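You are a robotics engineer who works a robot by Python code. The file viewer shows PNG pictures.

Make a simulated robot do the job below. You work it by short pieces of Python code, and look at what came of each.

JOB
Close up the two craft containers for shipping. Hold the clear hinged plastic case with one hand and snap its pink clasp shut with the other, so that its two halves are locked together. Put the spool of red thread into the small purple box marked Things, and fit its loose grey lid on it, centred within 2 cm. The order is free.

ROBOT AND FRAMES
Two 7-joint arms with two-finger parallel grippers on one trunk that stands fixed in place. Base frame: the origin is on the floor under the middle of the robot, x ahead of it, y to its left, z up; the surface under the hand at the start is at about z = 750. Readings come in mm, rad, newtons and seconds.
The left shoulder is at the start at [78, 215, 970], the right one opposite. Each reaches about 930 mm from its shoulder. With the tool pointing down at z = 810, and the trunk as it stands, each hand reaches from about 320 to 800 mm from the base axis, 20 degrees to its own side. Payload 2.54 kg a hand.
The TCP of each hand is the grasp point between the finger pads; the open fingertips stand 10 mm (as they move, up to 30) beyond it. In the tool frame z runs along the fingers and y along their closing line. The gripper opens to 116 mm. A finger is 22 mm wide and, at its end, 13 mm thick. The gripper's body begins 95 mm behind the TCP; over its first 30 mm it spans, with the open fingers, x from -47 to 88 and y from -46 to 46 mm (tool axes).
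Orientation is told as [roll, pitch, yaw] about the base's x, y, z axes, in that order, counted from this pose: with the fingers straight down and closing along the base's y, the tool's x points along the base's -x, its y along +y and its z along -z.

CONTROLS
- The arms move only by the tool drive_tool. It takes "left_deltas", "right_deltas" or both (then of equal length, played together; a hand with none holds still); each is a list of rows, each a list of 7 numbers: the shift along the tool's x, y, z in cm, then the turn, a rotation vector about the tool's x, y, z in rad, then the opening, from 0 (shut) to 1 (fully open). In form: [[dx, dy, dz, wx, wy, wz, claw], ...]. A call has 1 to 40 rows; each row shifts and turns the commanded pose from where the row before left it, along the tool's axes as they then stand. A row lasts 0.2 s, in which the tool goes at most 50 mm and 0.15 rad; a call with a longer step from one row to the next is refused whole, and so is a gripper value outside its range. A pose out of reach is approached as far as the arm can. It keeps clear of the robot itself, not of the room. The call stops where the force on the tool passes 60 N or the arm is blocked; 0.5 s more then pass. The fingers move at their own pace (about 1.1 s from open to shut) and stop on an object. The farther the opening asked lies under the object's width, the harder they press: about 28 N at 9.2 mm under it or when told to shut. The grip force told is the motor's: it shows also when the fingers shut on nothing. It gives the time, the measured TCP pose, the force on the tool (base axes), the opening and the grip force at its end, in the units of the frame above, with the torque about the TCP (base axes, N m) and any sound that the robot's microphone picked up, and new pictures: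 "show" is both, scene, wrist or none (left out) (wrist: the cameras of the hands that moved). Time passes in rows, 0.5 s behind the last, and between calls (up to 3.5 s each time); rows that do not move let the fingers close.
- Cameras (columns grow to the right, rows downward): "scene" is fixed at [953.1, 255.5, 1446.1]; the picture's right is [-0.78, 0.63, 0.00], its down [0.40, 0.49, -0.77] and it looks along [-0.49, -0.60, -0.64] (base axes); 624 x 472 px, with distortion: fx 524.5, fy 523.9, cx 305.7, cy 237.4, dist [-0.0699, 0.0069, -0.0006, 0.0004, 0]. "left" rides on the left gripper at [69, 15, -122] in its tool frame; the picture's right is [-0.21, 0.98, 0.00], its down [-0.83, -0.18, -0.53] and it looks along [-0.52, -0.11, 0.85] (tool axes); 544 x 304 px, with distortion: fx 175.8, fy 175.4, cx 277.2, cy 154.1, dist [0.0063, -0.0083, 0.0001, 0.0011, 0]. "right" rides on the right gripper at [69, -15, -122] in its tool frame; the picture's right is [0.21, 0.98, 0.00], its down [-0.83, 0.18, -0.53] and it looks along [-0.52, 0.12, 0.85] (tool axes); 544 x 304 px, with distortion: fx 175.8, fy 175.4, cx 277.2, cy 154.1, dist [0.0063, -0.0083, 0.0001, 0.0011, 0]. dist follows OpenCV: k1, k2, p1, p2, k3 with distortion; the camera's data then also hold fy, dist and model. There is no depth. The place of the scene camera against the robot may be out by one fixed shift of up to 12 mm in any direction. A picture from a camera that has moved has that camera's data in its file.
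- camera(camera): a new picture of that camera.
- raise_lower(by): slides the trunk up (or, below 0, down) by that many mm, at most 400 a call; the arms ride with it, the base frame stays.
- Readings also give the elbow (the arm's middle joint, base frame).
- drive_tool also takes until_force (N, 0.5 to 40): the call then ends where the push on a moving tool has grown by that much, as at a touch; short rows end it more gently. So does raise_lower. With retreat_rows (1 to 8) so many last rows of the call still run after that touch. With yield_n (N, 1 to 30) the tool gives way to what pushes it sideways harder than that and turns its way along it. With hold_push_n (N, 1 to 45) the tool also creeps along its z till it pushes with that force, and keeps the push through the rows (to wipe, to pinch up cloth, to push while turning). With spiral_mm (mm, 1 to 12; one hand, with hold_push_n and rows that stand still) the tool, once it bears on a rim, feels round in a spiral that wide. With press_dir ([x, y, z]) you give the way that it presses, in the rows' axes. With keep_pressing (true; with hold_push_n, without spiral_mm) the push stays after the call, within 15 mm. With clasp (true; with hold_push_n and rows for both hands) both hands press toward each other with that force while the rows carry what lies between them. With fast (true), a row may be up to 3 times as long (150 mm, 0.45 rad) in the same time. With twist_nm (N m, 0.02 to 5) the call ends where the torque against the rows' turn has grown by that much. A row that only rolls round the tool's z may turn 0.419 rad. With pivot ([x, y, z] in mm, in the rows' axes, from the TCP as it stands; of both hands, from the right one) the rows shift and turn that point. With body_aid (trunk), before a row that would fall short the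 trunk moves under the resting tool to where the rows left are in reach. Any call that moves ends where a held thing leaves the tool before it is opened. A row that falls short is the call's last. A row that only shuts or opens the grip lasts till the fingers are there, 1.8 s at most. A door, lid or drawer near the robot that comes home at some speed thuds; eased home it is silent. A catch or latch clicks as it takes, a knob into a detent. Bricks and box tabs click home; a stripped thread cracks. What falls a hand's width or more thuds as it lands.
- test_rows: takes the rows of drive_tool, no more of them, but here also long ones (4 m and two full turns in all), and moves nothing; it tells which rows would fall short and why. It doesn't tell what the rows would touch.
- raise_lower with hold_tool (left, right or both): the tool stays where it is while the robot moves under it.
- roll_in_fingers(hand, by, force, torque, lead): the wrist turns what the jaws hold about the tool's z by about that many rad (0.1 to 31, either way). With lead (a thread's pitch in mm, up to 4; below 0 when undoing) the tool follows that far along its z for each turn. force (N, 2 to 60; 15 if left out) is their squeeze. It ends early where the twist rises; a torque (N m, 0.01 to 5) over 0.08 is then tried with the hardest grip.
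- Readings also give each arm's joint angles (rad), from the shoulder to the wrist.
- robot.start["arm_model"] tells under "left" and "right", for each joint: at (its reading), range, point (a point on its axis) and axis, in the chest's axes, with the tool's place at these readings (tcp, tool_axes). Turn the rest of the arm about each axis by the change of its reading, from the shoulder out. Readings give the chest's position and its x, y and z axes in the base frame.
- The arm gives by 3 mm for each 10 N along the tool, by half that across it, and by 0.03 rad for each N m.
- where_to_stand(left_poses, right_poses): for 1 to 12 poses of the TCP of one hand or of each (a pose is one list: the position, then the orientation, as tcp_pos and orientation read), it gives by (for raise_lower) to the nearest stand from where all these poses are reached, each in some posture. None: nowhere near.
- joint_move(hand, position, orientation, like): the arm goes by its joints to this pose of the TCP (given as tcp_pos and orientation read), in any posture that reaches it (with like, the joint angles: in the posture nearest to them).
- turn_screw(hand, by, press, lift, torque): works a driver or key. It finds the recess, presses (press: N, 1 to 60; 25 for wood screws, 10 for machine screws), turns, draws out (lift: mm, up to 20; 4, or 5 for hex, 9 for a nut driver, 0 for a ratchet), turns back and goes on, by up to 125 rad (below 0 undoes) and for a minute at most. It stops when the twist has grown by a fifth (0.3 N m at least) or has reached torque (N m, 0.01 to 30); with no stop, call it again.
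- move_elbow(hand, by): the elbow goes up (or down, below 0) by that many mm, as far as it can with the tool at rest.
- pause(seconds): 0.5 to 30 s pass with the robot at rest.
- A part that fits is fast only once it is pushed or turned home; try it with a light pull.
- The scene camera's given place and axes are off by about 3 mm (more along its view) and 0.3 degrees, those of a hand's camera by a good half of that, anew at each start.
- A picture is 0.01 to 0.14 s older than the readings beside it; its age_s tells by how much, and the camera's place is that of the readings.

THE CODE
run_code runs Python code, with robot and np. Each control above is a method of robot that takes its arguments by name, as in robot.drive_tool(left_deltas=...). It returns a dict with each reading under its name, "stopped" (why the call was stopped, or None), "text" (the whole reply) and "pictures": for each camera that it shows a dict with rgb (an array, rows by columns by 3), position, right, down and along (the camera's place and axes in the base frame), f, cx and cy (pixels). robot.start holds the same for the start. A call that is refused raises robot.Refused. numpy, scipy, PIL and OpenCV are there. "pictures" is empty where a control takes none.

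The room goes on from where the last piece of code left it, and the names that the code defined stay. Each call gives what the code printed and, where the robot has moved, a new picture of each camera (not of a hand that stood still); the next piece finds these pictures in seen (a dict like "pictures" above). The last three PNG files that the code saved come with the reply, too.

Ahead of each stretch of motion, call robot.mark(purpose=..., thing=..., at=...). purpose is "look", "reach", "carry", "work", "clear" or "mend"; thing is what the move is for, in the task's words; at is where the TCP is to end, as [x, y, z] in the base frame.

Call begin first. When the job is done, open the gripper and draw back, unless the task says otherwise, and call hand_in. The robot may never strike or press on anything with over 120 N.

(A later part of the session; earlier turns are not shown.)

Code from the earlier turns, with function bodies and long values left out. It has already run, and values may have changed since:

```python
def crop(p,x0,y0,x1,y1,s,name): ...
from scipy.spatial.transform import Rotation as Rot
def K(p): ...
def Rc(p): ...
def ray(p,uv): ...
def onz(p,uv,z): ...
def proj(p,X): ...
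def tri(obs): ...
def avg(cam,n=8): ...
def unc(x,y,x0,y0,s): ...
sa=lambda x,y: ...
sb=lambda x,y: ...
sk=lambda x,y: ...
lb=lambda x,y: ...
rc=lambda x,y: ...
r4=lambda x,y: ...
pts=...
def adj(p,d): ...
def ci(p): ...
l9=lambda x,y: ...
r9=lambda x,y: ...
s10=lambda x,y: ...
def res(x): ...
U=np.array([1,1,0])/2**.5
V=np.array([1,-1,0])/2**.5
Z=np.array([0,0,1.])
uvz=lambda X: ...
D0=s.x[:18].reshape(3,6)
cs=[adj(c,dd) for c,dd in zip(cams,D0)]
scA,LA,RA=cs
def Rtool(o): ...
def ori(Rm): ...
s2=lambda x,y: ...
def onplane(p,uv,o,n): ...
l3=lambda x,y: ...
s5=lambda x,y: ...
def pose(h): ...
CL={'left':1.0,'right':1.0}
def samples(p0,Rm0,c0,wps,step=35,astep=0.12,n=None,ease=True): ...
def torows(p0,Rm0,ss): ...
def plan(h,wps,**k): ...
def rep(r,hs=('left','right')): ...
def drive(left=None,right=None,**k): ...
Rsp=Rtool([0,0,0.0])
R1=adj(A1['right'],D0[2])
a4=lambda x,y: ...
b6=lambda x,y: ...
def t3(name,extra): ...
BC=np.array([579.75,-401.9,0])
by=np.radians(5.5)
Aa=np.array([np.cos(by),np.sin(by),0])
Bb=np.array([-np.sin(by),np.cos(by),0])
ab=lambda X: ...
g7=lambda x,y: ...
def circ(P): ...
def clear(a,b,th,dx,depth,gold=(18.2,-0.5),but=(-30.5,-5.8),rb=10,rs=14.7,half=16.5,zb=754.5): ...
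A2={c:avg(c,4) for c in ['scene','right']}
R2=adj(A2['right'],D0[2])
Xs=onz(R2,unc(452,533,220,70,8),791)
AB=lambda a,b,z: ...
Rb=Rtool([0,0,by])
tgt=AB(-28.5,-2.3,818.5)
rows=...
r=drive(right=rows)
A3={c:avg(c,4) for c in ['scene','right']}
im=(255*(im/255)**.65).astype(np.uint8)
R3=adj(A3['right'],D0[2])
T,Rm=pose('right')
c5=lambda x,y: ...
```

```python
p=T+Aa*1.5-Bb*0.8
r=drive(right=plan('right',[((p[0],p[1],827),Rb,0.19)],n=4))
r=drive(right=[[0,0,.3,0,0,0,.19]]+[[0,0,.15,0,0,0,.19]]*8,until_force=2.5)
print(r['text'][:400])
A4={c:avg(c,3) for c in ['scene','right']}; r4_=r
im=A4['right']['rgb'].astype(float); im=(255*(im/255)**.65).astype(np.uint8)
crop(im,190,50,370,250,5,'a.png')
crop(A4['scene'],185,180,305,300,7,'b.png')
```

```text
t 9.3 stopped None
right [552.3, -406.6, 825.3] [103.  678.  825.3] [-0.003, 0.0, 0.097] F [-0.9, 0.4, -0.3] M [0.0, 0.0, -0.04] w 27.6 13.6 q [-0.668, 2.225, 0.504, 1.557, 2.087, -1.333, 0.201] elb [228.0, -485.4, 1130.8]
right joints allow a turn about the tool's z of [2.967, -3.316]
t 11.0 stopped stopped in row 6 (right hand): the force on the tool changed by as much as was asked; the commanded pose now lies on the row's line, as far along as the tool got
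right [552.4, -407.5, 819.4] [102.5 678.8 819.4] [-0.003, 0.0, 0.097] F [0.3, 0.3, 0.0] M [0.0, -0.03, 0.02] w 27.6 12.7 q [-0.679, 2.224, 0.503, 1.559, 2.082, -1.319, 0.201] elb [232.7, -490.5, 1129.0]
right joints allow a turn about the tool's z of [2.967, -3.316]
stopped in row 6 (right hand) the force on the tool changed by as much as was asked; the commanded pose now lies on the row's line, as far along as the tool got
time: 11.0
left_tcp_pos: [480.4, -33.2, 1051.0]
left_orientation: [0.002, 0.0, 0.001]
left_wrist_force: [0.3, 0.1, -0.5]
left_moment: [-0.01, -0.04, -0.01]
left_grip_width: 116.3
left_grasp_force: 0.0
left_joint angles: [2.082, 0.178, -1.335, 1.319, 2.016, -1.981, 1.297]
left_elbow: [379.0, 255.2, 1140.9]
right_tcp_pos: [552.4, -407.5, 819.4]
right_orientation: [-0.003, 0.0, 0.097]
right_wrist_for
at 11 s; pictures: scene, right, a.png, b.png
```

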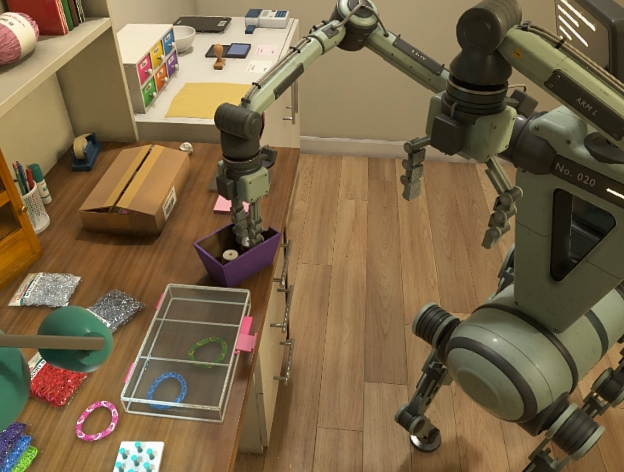

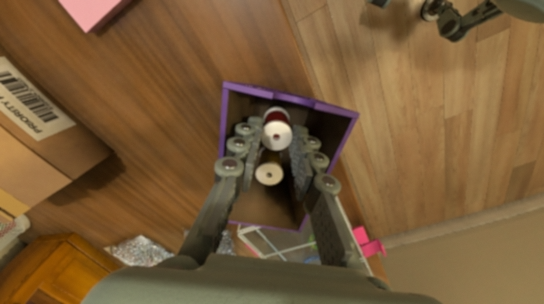

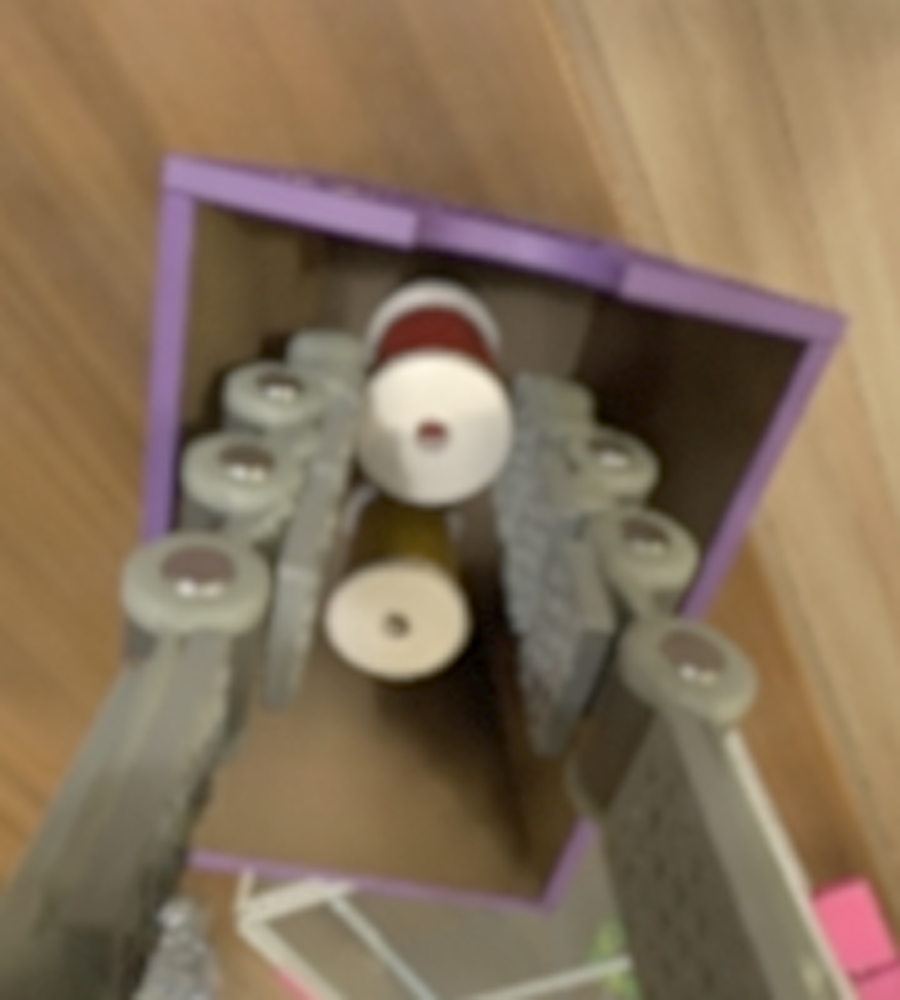

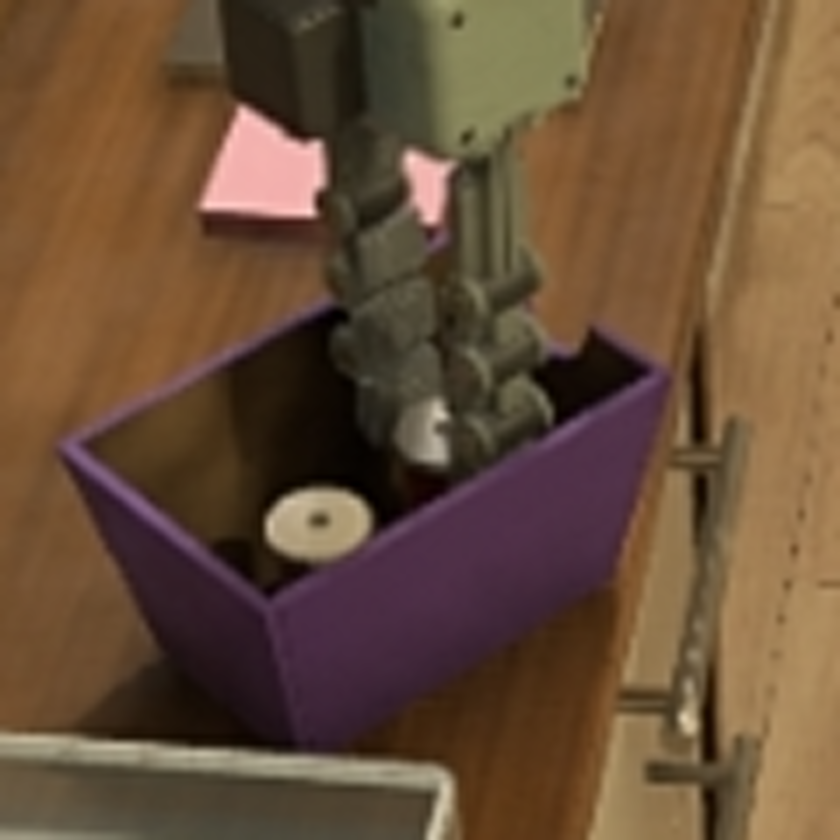

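```python
UV=lambda u,v,z:U*u+V*v+Z*z
ph=np.radians(40)
Rlid=Rtool([0,-ph,-np.pi/4]); print(Rlid.round(2))
def tipz(w): return 29.7-(71-np.sqrt(71**2-(w/2+13.3-22)**2))
corner=UV(-168.5,689,752)
G=corner-Rlid@np.array([11,0,tipz(90)]); print(G,uvz(G))
pre=G+Z*30-V*20
T,Rm=pose('right')
CL['right']=0.30
wps=[(T+Z*50,Rm,0.30),(T+Z*80+np.array([-40,-25,0]),Rtool([0,-.1,-.05]),0.42),(UV(-150,635,850),Rtool([0,-ph*.93,-.72]),0.88),(pre,Rlid,0.9)]
rows=plan('right',wps,step=30,astep=.11)
print(np.round(rows,2))
print(robot.test_rows(right_deltas=rows+torows(pre,Rlid,[(G,Rlid,.9)]))['text'])
Rpl=Rtool([0,-ph,by])
print(robot.test_rows(right_deltas=rows+torows(pre,Rlid,[(G,Rlid,.9),(G+Z*90,Rlid,.9),(AB(-68,0,880),Rpl,.9),(AB(-68,0,842),Rpl,.9)]))['text'])
```

```text
[[-0.54  0.71  0.45]
 [ 0.54  0.71 -0.45]
 [-0.64  0.   -0.77]]
[ 365.04486859 -603.33985385  774.1762416 ] [-168.5  684.8  774.2]
[[ 0.   -0.   -1.17  0.    0.    0.    0.3 ]
 [ 0.   -0.01 -2.23  0.    0.    0.    0.3 ]
 [ 0.2  -0.1  -2.24  0.   -0.    0.01  0.31]
 [ 2.25 -1.13 -1.86  0.   -0.05  0.08  0.37]
 [ 2.33 -1.47 -0.63  0.   -0.06  0.09  0.44]
 [ 2.24 -1.53 -0.13  0.01 -0.06  0.08  0.5 ]
 [ 2.37 -1.79 -0.14  0.02 -0.07  0.09  0.57]
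 [ 2.3  -2.04 -0.13  0.03 -0.08  0.09  0.64]
 [ 2.06 -2.24 -0.07  0.04 -0.08  0.09  0.7 ]
 [ 1.67 -2.32  0.07  0.04 -0.07  0.08  0.76]
 [ 1.18 -2.25  0.33  0.04 -0.07  0.07  0.82]
 [ 0.65 -1.99  0.7   0.03 -0.06  0.06  0.86]
 [ 0.1  -1.53  1.17  0.03 -0.04  0.04  0.88]
 [ 0.13 -1.12  2.13  0.02 -0.03  0.03  0.89]
 [ 0.32 -0.66  2.22  0.01 -0.02  0.02  0.9 ]
 [ 0.12 -0.24  1.09  0.01 -0.01  0.01  0.9 ]]
every row is in reach
every row is in reach
at 11 s; pictures: scene
```

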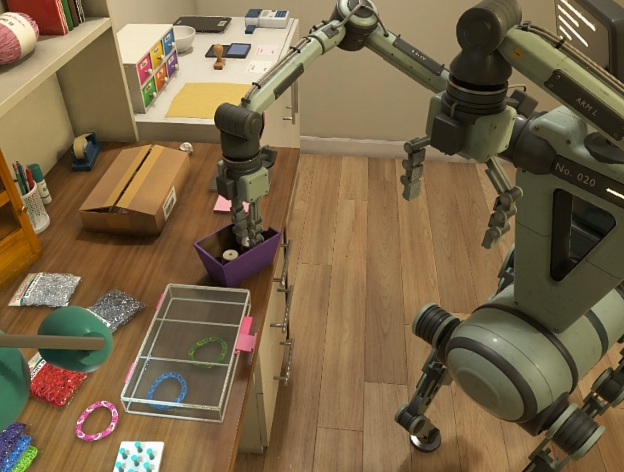

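```python
robot.mark(purpose='clear',thing='spool of red thread',at=[float(x) for x in T])
r=drive(right=[[0,0,0,0,0,0,0.30]])
assert r['right_grip_width']>32
robot.mark(purpose='reach',thing='grey lid',at=[float(x) for x in G])
r=drive(right=rows)
A5={c:avg(c,5) for c in ['scene','right','left']}; r5=r
im=A5['right']['rgb'].astype(float); im=(255*(im/255)**.75).astype(np.uint8)
crop(im,170,70,400,220,5,'a.png')
crop(A5['scene'],185,120,345,300,6,'b.png')
crop(A5['left'],0,40,200,200,5,'c.png')
```

```text
t 11.8 stopped None
right [552.4, -407.5, 819.3] [102.5 678.8 819.3] [-0.003, 0.0, 0.097] F [0.2, 0.2, -0.6] M [-0.05, -0.01, 0.0] w 34.7 0.1 q [-0.679, 2.224, 0.503, 1.559, 2.082, -1.319, 0.201] elb [232.7, -490.5, 1129.0]
left_mean force [-0.16, -0.23, 0.35]
right_mean force [0.12, -0.14, 0.22]
right joints allow a turn about the tool's z of [2.967, -3.316]
t 15.8 stopped None
right [351.1, -587.3, 804.2] [-167.   663.5  804.2] [0.003, -0.697, -0.79] F [0.5, -0.1, 0.4] M [0.03, 0.0, 0.0] w 104.9 0.1 q [-0.637, 0.881, 1.117, 2.314, 0.82, -1.679, 0.717] elb [-39.5, -496.5, 797.8]
right joints allow a turn about the tool's z of [2.618, -3.84]
at 16 s; pictures: scene, right, a.png, b.png, c.png
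```

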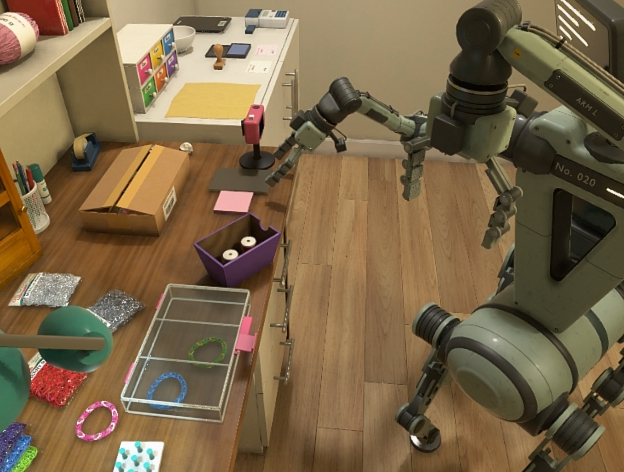

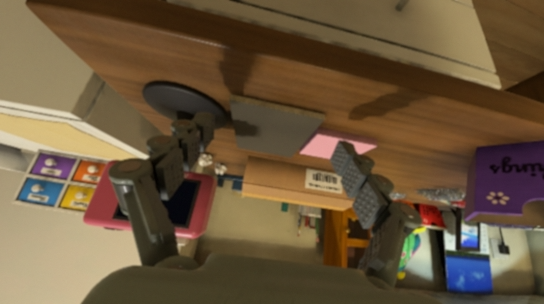

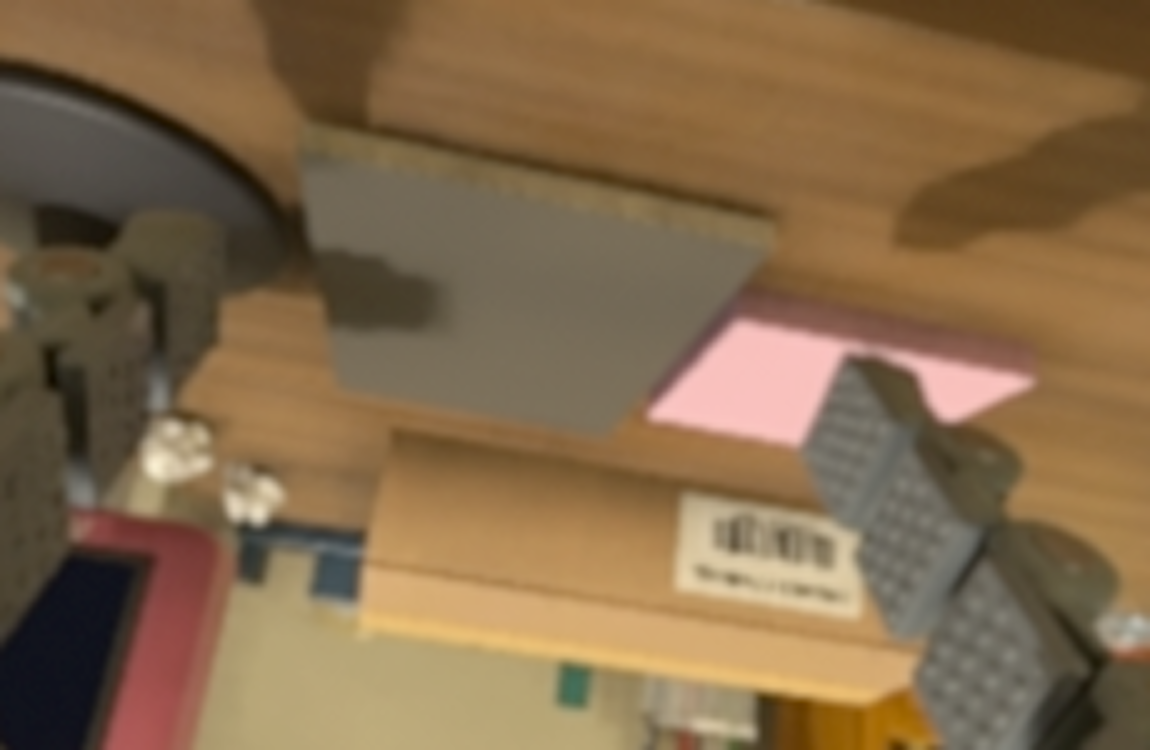

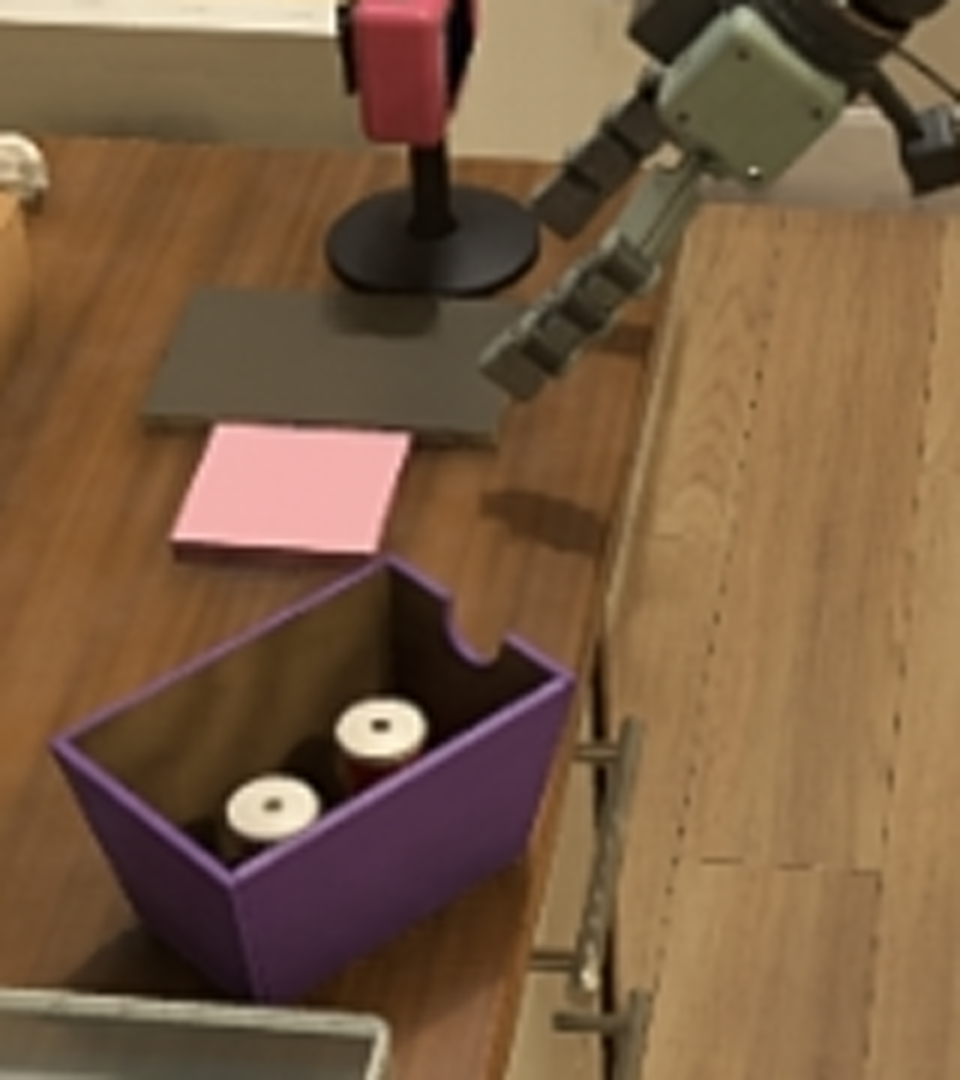

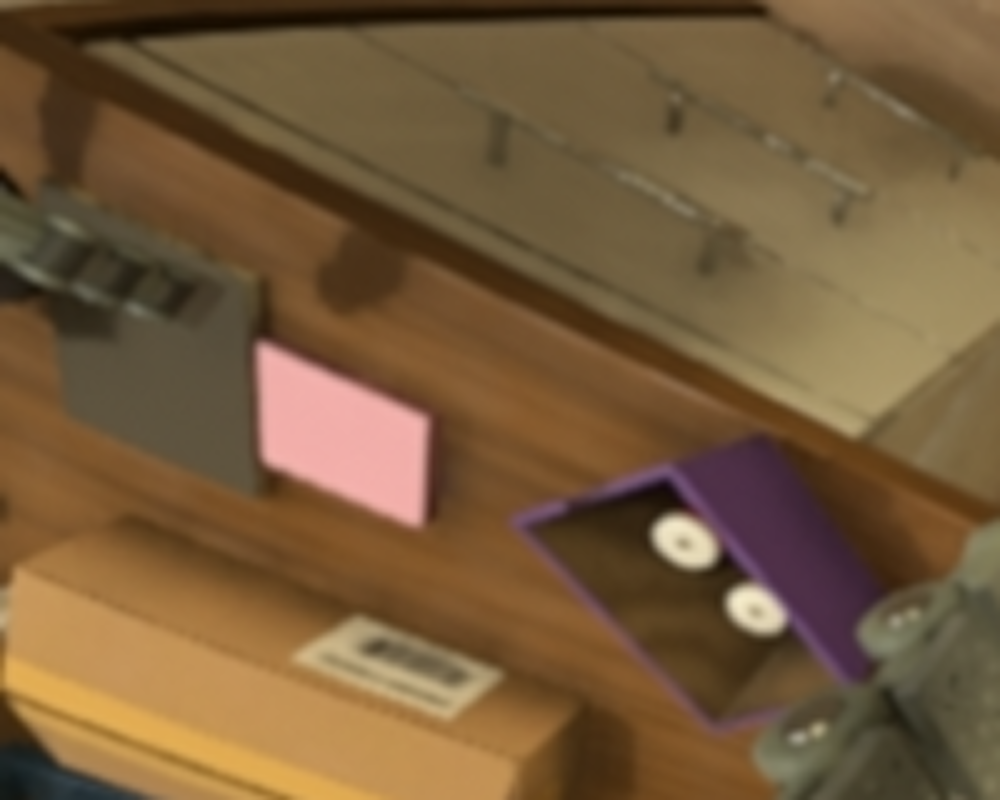

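```python
R5=adj(A5['right'],D0[2]); T,Rm=pose('right'); d5=lambda x,y:unc(x,y,170,70,5)
def t4(name,extra):
    X,e=tri([(cs[ci(p)],uv) for p,uv in pts[name]]+extra); print(name,uvz(X),e)
for n,q in dict(lid1=(300,152),lid2=(773,251),lid3=(606,438),lid4=(340,388),pink1=(733,316),pink2=(1040,381),pink4=(643,417)).items(): t4(n,[(R5,d5(*q))])
for q in [(300,152),(303,122),(773,251),(778,220),(540,163),(540,152),(540,200)]: print(q,uvz(onplane(R5,d5(*q),V*681,V)))
print('pad',[uvz(onplane(R5,d5(*q),V*711,V)) for q in [(1040,381),(1035,345)]])
print('base',[uvz(onz(R5,d5(*q),750)) for q in [(20,60),(150,100),(230,155),(285,225)]])
e6=lambda x,y:unc(x,y,185,120,6)
print('head',tri([(R5,(86,222)),(scA,(264,105))]))
for v in (700,710,720): print(v,[uvz(onplane(R5,q,V*v,V)) for q in [(84,222),(205,238),(214,177),(105,162)]])
print([uvz(onplane(scA,e6(*q),U*-232,U)) for q in [(445,135),(365,135)]])
print('tips',[((onplane(R5,d5(*q),T+Rm[:,1]*y,Rm[:,1])-T)@Rm).round(1) for q,y in [((848,352),52.4),((801,450),52.4),((226,218),-52.4),((218,340),-52.4)]])
print('tips sc',[((onplane(scA,e6(*q),T+Rm[:,1]*y,Rm[:,1])-T)@Rm).round(1) for q,y in [((572,242),-52.4),((528,210),-52.4),((522,405),64),((478,368),64)]])
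crop(im,220,85,335,135,10,'a.png')
```

```text
lid1 [-216.4  681.1  758.7] [array([0. , 0.1]), array([-0.2, -0.4]), array([0.6, 0.3])]
lid2 [-123.1  680.6  757.7] [array([ 0. , -0.3]), array([-0.1,  0.2]), array([ 0.5, -0.8])]
lid3 [-123.1  820.3  757.5] [array([0.1, 0.1]), array([-0.5, -0.3]), array([0.7, 0.1])]
lid4 [-215.9  818.3  758. ] [array([-0.2,  0.1]), array([-0.2, -0.7]), array([0.5, 0.3])]
pink1 [-119.4  711.4  758.5] [array([0.2, 0.1]), array([0.2, 0.1]), array([-0.4, -0.2]), array([0.4, 0.2])]
pink2 [-41.3 711.5 758.7] [array([-0. ,  0.2]), array([-0.3,  0.2]), array([-0.1, -0.2]), array([ 0.7, -0.3])]
pink4 [-119.1  789.7  758.9] [array([-0.3, -0.1]), array([ 0.1, -0.4]), array([-0.1,  0. ]), array([0.2, 0.2])]
(300, 152) [-216.9  681.   758.6]
(303, 122) [-217.8  681.   752.1]
(773, 251) [-123.4  681.   758.5]
(778, 220) [-122.7  681.   751.2]
(540, 163) [-172.1  681.   749.9]
(540, 152) [-172.4  681.   747.4]
(540, 200) [-170.9  681.   758. ]
pad [array([-42.6, 711. , 759.5]), array([-43.5, 711. , 750.2])]
base [array([-271.1,  683.7,  750. ]), array([-248.3,  687.6,  750. ]), array([-235.4,  701.3,  750. ]), array([-226.8,  727.1,  750. ])]
head (array([ 282.7, -726.2,  882.4]), [array([-1. ,  0.6]), array([-0.1,  0.2])])
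700 [array([-304.7,  700. ,  879.8]), array([-212.2,  700. ,  879.9]), array([-217.3,  700. ,  829.3]), array([-308.8,  700. ,  831.6])]
710 [array([-312.1,  710. ,  881.5]), array([-214. ,  710. ,  881.6]), array([-219.4,  710. ,  827.9]), array([-316.4,  710. ,  830.4])]
720 [array([-319.4,  720. ,  883.2]), array([-215.8,  720. ,  883.3]), array([-221.5,  720. ,  826.5]), array([-323.9,  720. ,  829.1])]
[array([-232. ,  715.1,  825.5]), array([-232. ,  747.6,  823.7])]
tips [array([10.8, 52.4, 16.5]), array([-10.9,  52.4,  17.2]), array([ 15.4, -52.4,   8.5]), array([ -4.5, -52.4,   6.2])]
tips sc [array([ 11.2, -52.4,  13.3]), array([-10.9, -52.4,  13.9]), array([10.2, 64. , 15.6]), array([-11.8,  64. ,  14. ])]
at 16 s; pictures: a.png
```

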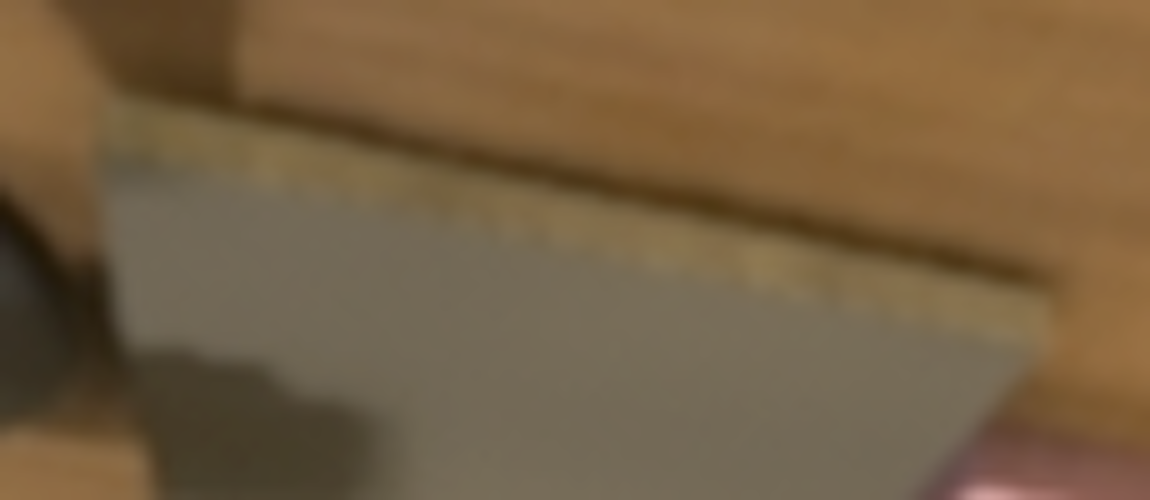

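```python
corner=UV(-169.9,693,751.5)
G=corner-Rlid@np.array([11,0,tipz(91)]); print(G,uvz(G))
robot.mark(purpose='reach',thing='grey lid',at=[float(x) for x in G])
r=drive(right=plan('right',[(G,Rlid,0.88)],n=4))
r=drive(right=[[0,0,0,0,0,0,0.69]])
A6={c:avg(c,4) for c in ['scene','right']}; r6=r
im=A6['right']['rgb'].astype(float); im=(255*(im/255)**.75).astype(np.uint8)
crop(im,170,80,400,210,5,'a.png')
crop(A6['scene'],200,130,320,220,9,'b.png')
```

```text
[ 367.01980926 -607.29469351  773.44624759] [-169.9  688.9  773.4]
t 17.1 stopped None
right [366.4, -609.1, 773.0] [-171.6  689.8  773. ] [-0.009, -0.704, -0.778] F [0.1, -0.1, 0.1] M [0.02, -0.06, -0.03] w 102.0 0.0 q [-0.641, 0.869, 1.026, 2.232, 0.75, -1.562, 0.689] elb [-41.5, -491.9, 789.9]
right joints allow a turn about the tool's z of [6.283, -3.84]
t 17.8 stopped None
right [366.2, -607.3, 774.1] [-170.5  688.4  774.1] [-0.006, -0.702, -0.779] F [-0.2, 0.6, 0.6] M [-0.05, 0.0, 0.0] w 94.0 27.7 q [-0.637, 0.871, 1.026, 2.232, 0.752, -1.564, 0.693] elb [-41.1, -494.1, 792.3]
left_mean force [0.06, 0.11, -0.15]
right_mean force [0.15, 0.16, 0.06]
right joints allow a turn about the tool's z of [6.283, -3.84]
at 18 s; pictures: scene, right, a.png, b.png
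```

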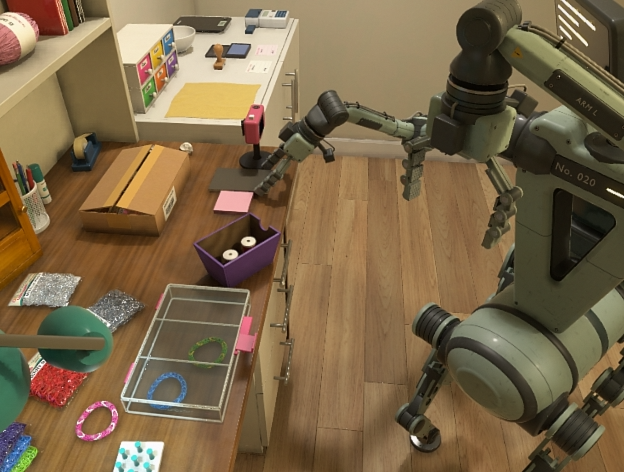

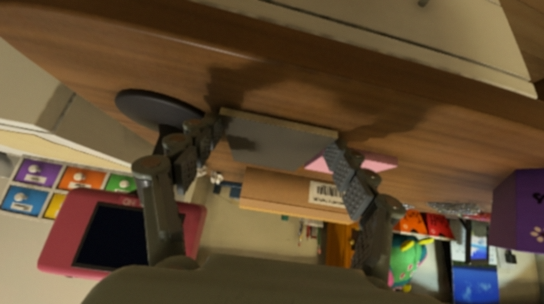

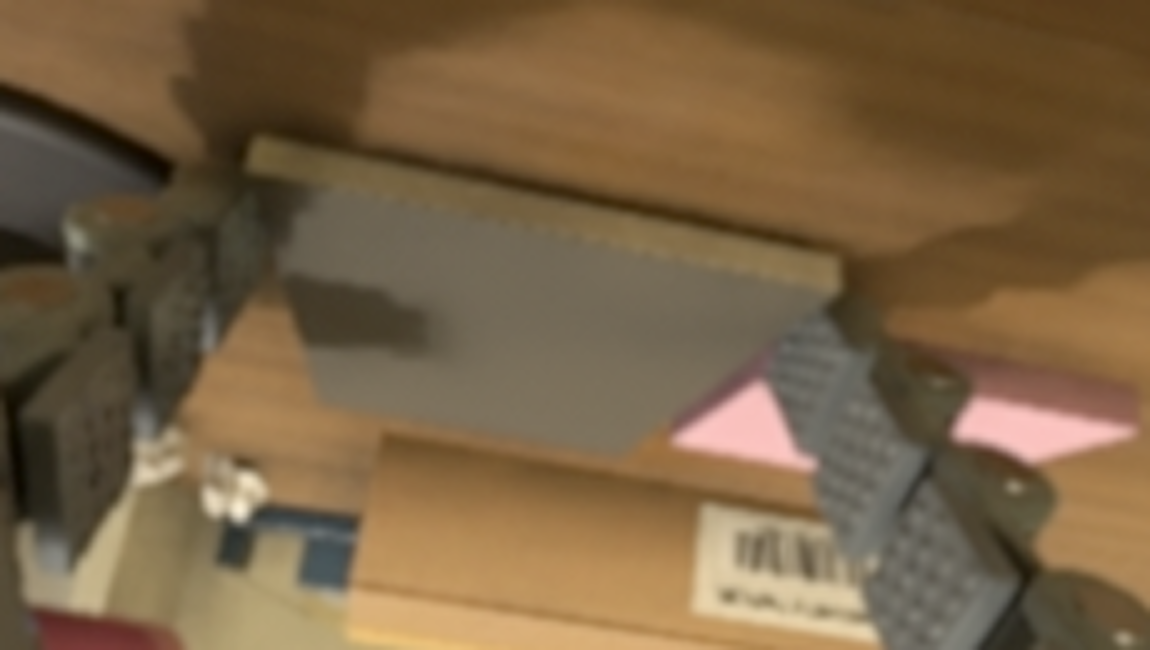

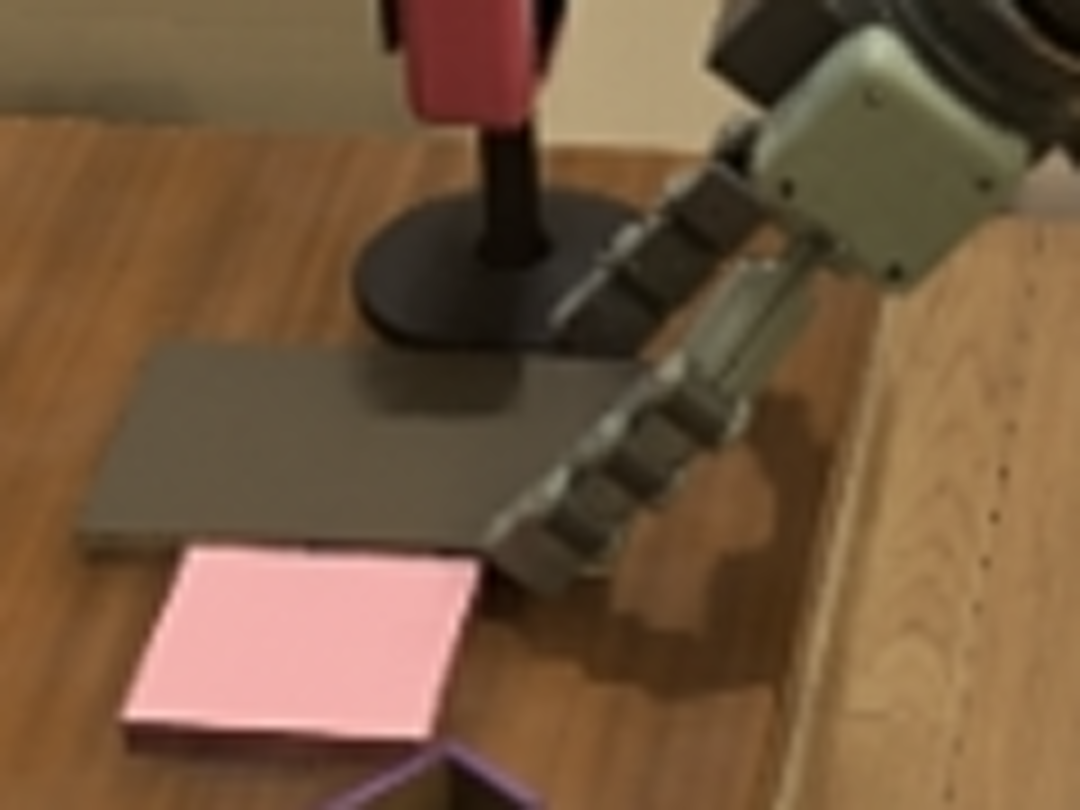

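```python
T6,Rm6=pose('right')
LIDC=[UV(-216.6,681,758.3),UV(-123,681,758.3),UV(-123,819,758.3),UV(-216.6,819,758.3)]
LT=[(c-T6)@Rm6 for c in LIDC]
robot.mark(purpose='carry',thing='grey lid',at=[float(x) for x in AB(-61,0,845)])
r=drive(right=plan('right',[(T6+Z*14,Rm6,0.69),(T6+Z*34+U*10-V*3,Rm6,0.69)],n=4))
A7={c:avg(c,3) for c in ['scene','right']}; r7=r
im=A7['right']['rgb'].astype(float); im=(255*(im/255)**.75).astype(np.uint8)
crop(im,170,80,400,210,5,'a.png')
crop(A7['scene'],200,130,320,220,9,'b.png')
```

```text
t 19.0 stopped None
right [370.7, -599.9, 809.0] [-162.1  686.3  809. ] [-0.006, -0.701, -0.779] F [0.4, -0.4, -0.5] M [0.03, 0.01, -0.01] w 94.0 28.0 q [-0.614, 0.948, 1.072, 2.248, 0.815, -1.655, 0.731] elb [-23.8, -510.0, 807.6]
right joints allow a turn about the tool's z of [2.793, -3.84]
at 19 s; pictures: scene, right, a.png, b.png
```

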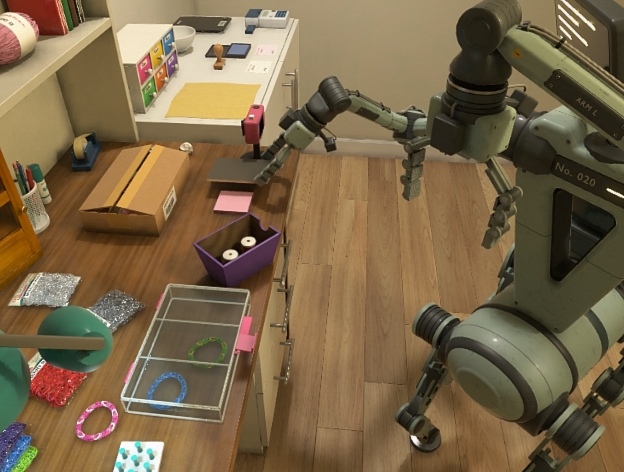

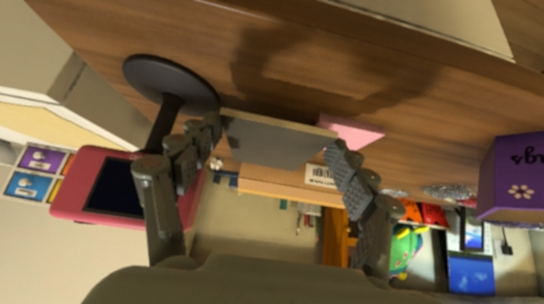

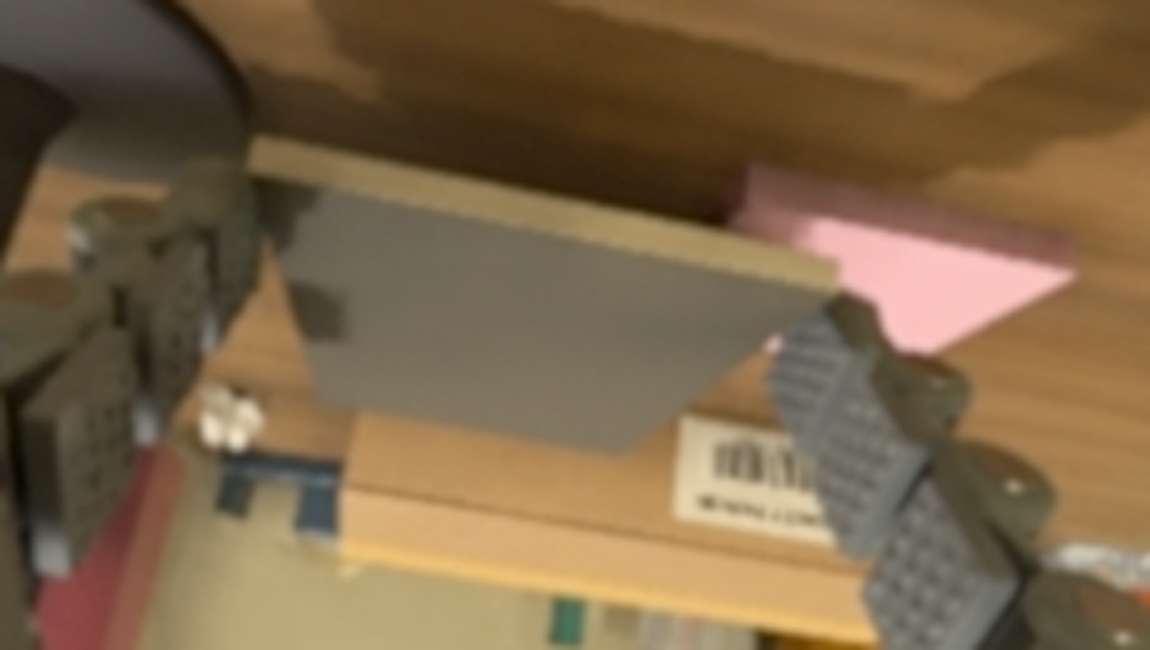

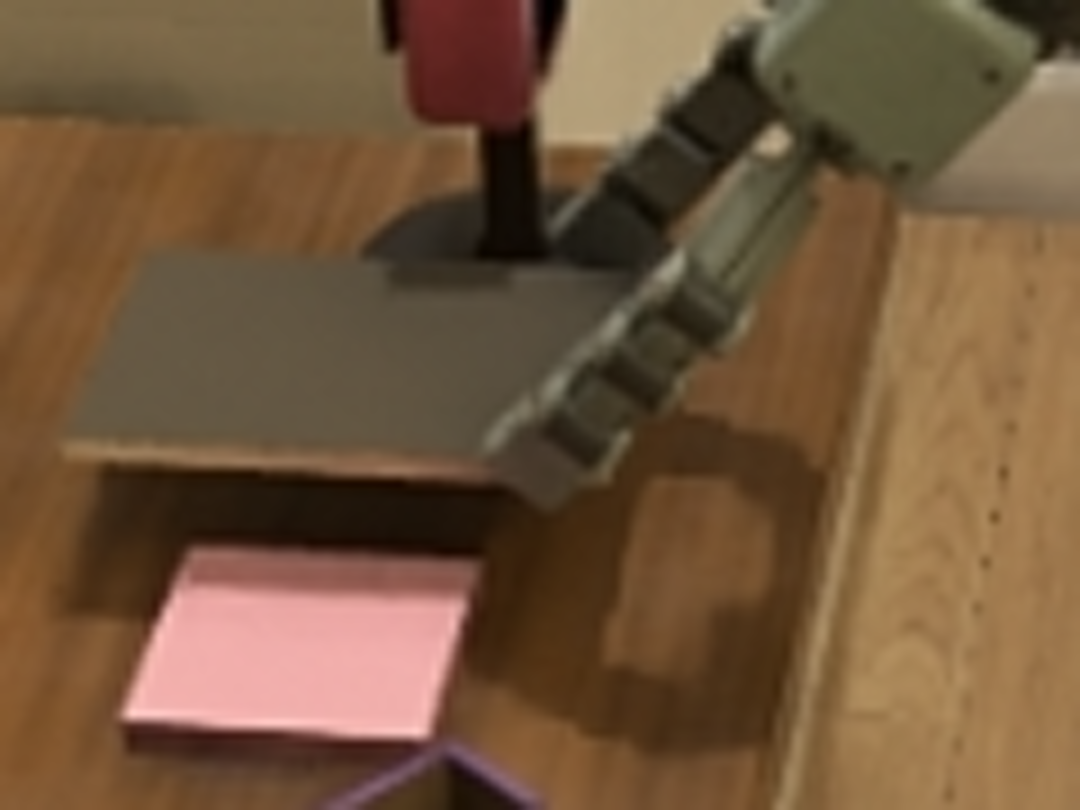

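```python
Rz=lambda a:Rot.from_rotvec([0,0,a]).as_matrix()
dy=by+np.pi/4
Rpl=Rz(dy)@Rm6
lc=np.mean(LT,0)
Gp=AB(0,0,829)-Rpl@lc; print(Gp,ori(Rpl))
T,Rm=pose('right')
wps=[(UV(-105,672,858),Rz(dy*.22)@Rm6,0.69),(UV(-30,662,882),Rz(dy*.55)@Rm6,0.69),(Gp+Z*32-U*22,Rz(dy*.95)@Rm6,0.69),(Gp+Z*14,Rpl,0.69)]
rows=plan('right',wps,step=24,astep=.09)
t=robot.test_rows(right_deltas=rows)['text']; print(t); assert 'every row' in t
r=drive(right=rows)
A8={c:avg(c,5) for c in ['scene','right','left']}; r8=r
im=A8['right']['rgb'].astype(float); im=(255*(im/255)**.75).astype(np.uint8)
crop(im,190,60,370,190,6,'a.png')
crop(A8['scene'],185,190,305,300,9,'b.png')
crop(A8['left'],85,105,195,205,9,'c.png')
```

```text
[ 518.4676962  -408.48742065  844.8       ] [-0.006      -0.702       0.10239127]
every row is in reach
t 22.3 stopped None
right [521.4, -407.1, 859.1] [ 80.8 656.5 859.1] [-0.008, -0.701, 0.1] F [0.3, 0.2, 0.1] M [-0.01, 0.07, 0.0] w 94.0 27.7 q [-0.496, 1.447, 0.785, 2.149, 1.351, -1.225, 0.422] elb [73.8, -564.5, 935.9]
right joints allow a turn about the tool's z of [2.618, -3.316]
at 22 s; pictures: scene, right, a.png, b.png, c.png
```

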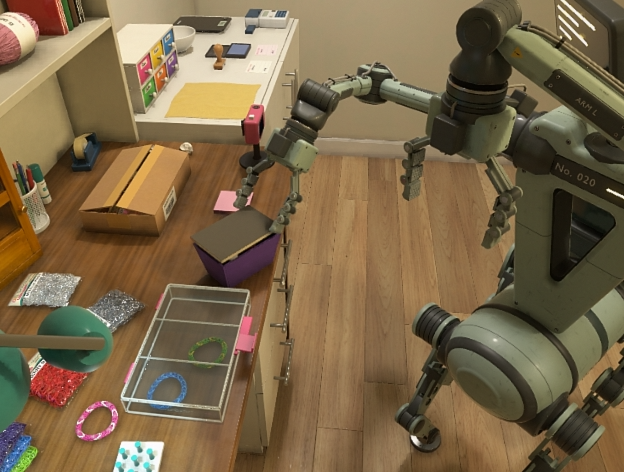

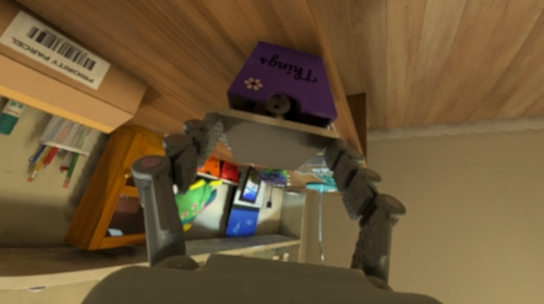

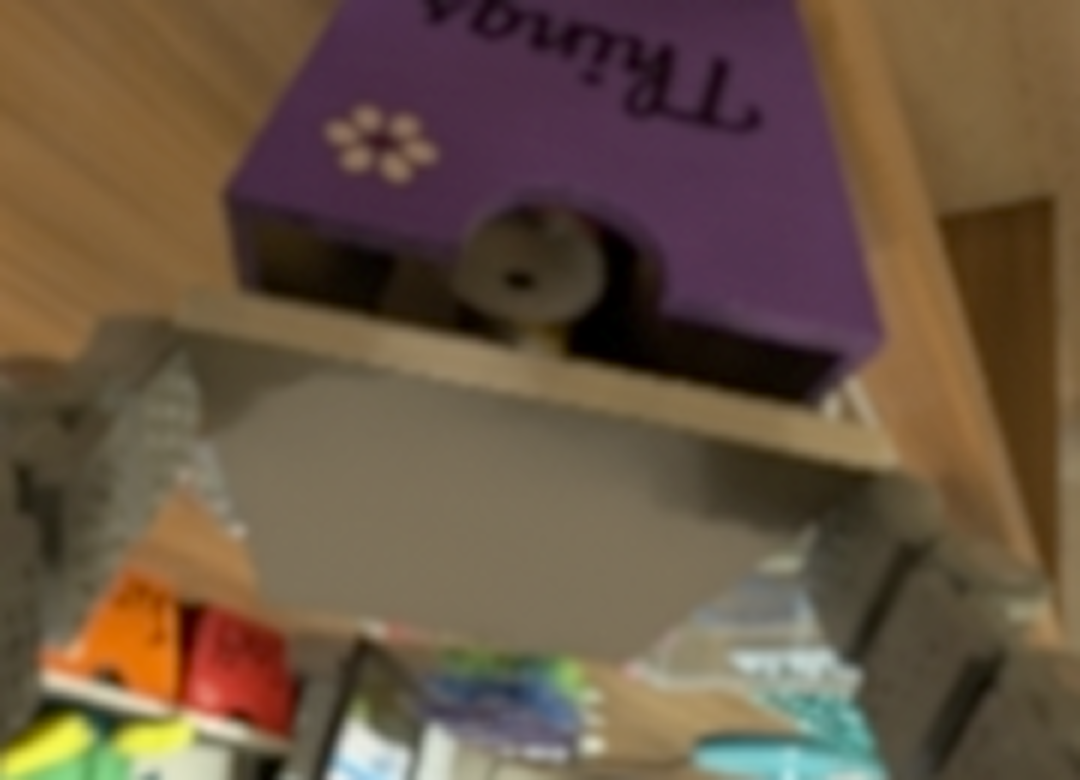

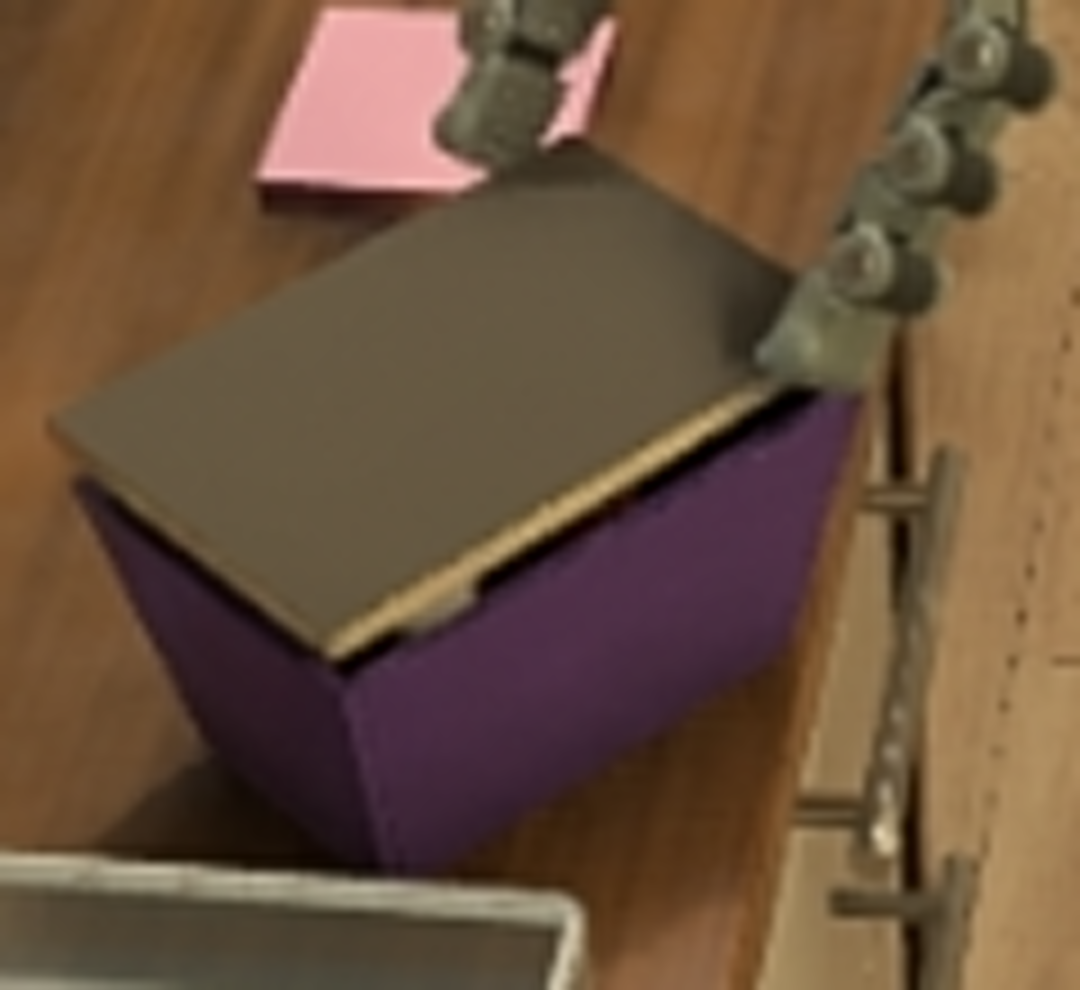

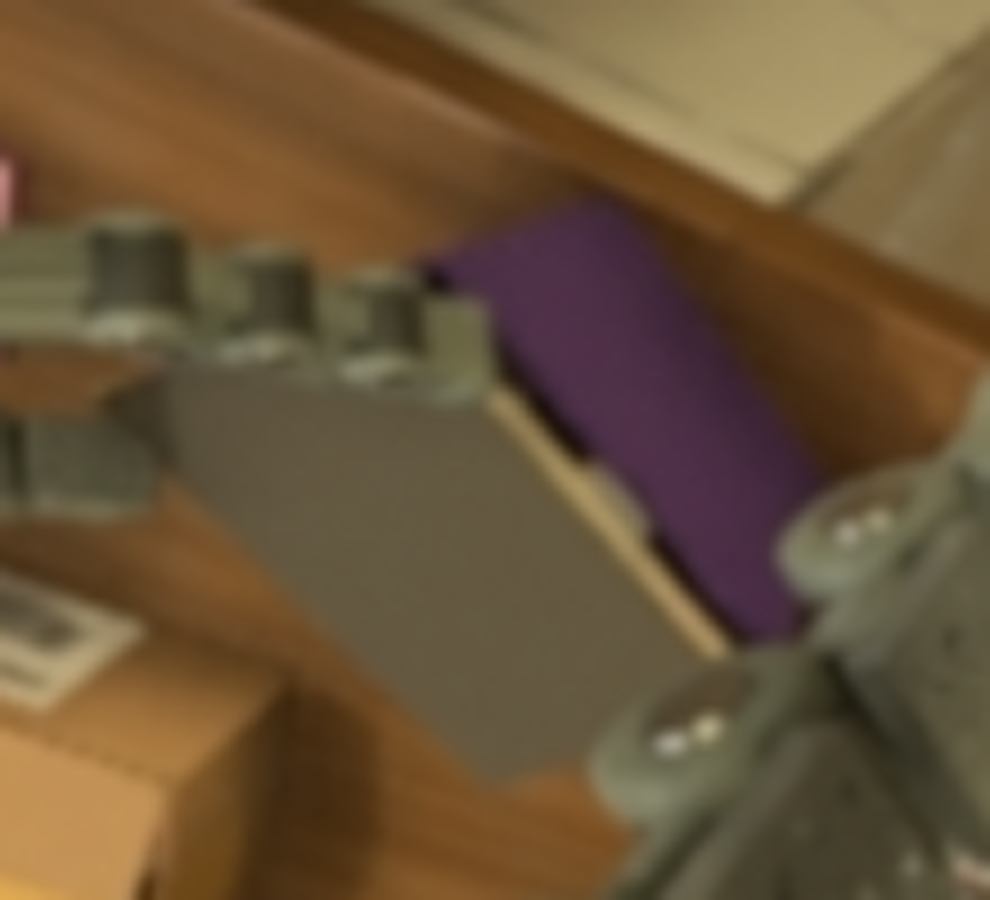

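```python
R8=adj(A8['right'],D0[2]); T,Rm=pose('right')
w=lambda x,y:(R8,unc(x,y,190,60,6)); s9=lambda x,y:(scA,unc(x,y,185,190,9)); l9b=lambda x,y:(LA,unc(x,y,85,105,9))
print('pred',[ab(T+Rm@c) for c in LT])
for n,o in dict(near_m=[w(172,326),s9(575,137)],far_m=[w(266,602),s9(45,418),l9b(490,788)],far_p=[w(632,667),s9(327,648)]).items():
    X,e=tri(o);print(n,ab(X),e)
print('scene on z',[ab(onz(*s9(*q),843.3)) for q in [(575,137),(45,418),(327,648)]])
print('box scene',[ab(onz(scA,pts[k][0][1],823)) for k in ['boxA(notch,far)','boxB(notch,edge)','boxC','boxD']])
print('box wrist',[ab(onz(*w(*q),823)) for q in [(222,190),(888,340)]],[ab(onplane(*w(*q),AB(-68.3,0,0),Aa)) for q in [(222,190),(888,340)]])
print('lid wrist',[ab(onz(*w(*q),843.3)) for q in [(172,326),(885,476),(266,602),(632,667)]])
```

```text
pred [array([-66.1, -45.7, 843.4]), array([-65.8,  47.9, 843.2]), array([ 72.2,  47.4, 843.1]), array([ 71.9, -46.2, 843.2])]
near_m [-67.5 -48.1 842.4] [array([ 2.1, -1.2]), array([-0.6, -0.7])]
far_m [ 71.4 -47.  842.3] [array([ 0.1, -0.1]), array([-0. , -0.2]), array([0.1, 0. ])]
far_p [ 73.1  48.  841.6] [array([ 0.1, -0. ]), array([-0.1, -0.1])]
scene on z [array([-66. , -44.3, 843.3]), array([ 72.2, -45.4, 843.3]), array([ 74.1,  49.8, 843.3])]
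box scene [array([-68. , -45.4, 823. ]), array([-68.2,  45.6, 823. ]), array([ 67.7,  44.9, 823. ]), array([ 68.1, -44.5, 823. ])]
box wrist [array([-67.6, -47.9, 823. ]), array([-67.6,  45. , 823. ])] [array([-68.3, -47.7, 823.5]), array([-68.3,  44.6, 823.5])]
lid wrist [array([-66.6, -49.5, 843.3]), array([-66.5,  46. , 843.3]), array([ 68.5, -46.8, 843.3]), array([ 66.7,  46.4, 843.3])]
at 22 s; pictures: none, as the robot has not moved
```

```python
p=T-Aa*2.2-Bb*0.4
ss=[(p-Z*4,Rm,.69),(p-Z*8,Rm,.69),(p-Z*10.5,Rm,.69)]+[(p-Z*(10.5+1.2*i),Rm,.69) for i in range(1,7)]
r=drive(right=torows(T,Rm,ss),until_force=3.0)
A9={c:avg(c,5) for c in ['scene','right','left']}; r9_=r
im=A9['right']['rgb'].astype(float); im=(255*(im/255)**.75).astype(np.uint8)
crop(im,190,60,370,190,6,'a.png')
crop(A9['scene'],185,190,305,300,9,'b.png')
crop(A9['left'],85,105,195,205,9,'c.png')
```

```text
t 24.4 stopped stopped in row 8 (right hand): the force on the tool changed by as much as was asked; the commanded pose now lies on the row's line, as far along as the tool got
right [518.1, -408.9, 845.3] [ 77.2 655.5 845.3] [-0.008, -0.701, 0.1] F [-1.1, 0.1, 0.9] M [0.01, -0.03, 0.02] w 94.0 27.7 q [-0.506, 1.421, 0.768, 2.161, 1.321, -1.211, 0.419] elb [73.6, -560.6, 931.0]
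right joints allow a turn about the tool's z of [2.618, -3.316]
stopped in row 8 (right hand) the force on the tool changed by as much as was asked; the commanded pose now lies on the row's line, as far along as the tool got
at 24 s; pictures: scene, right, a.png, b.png, c.png
```

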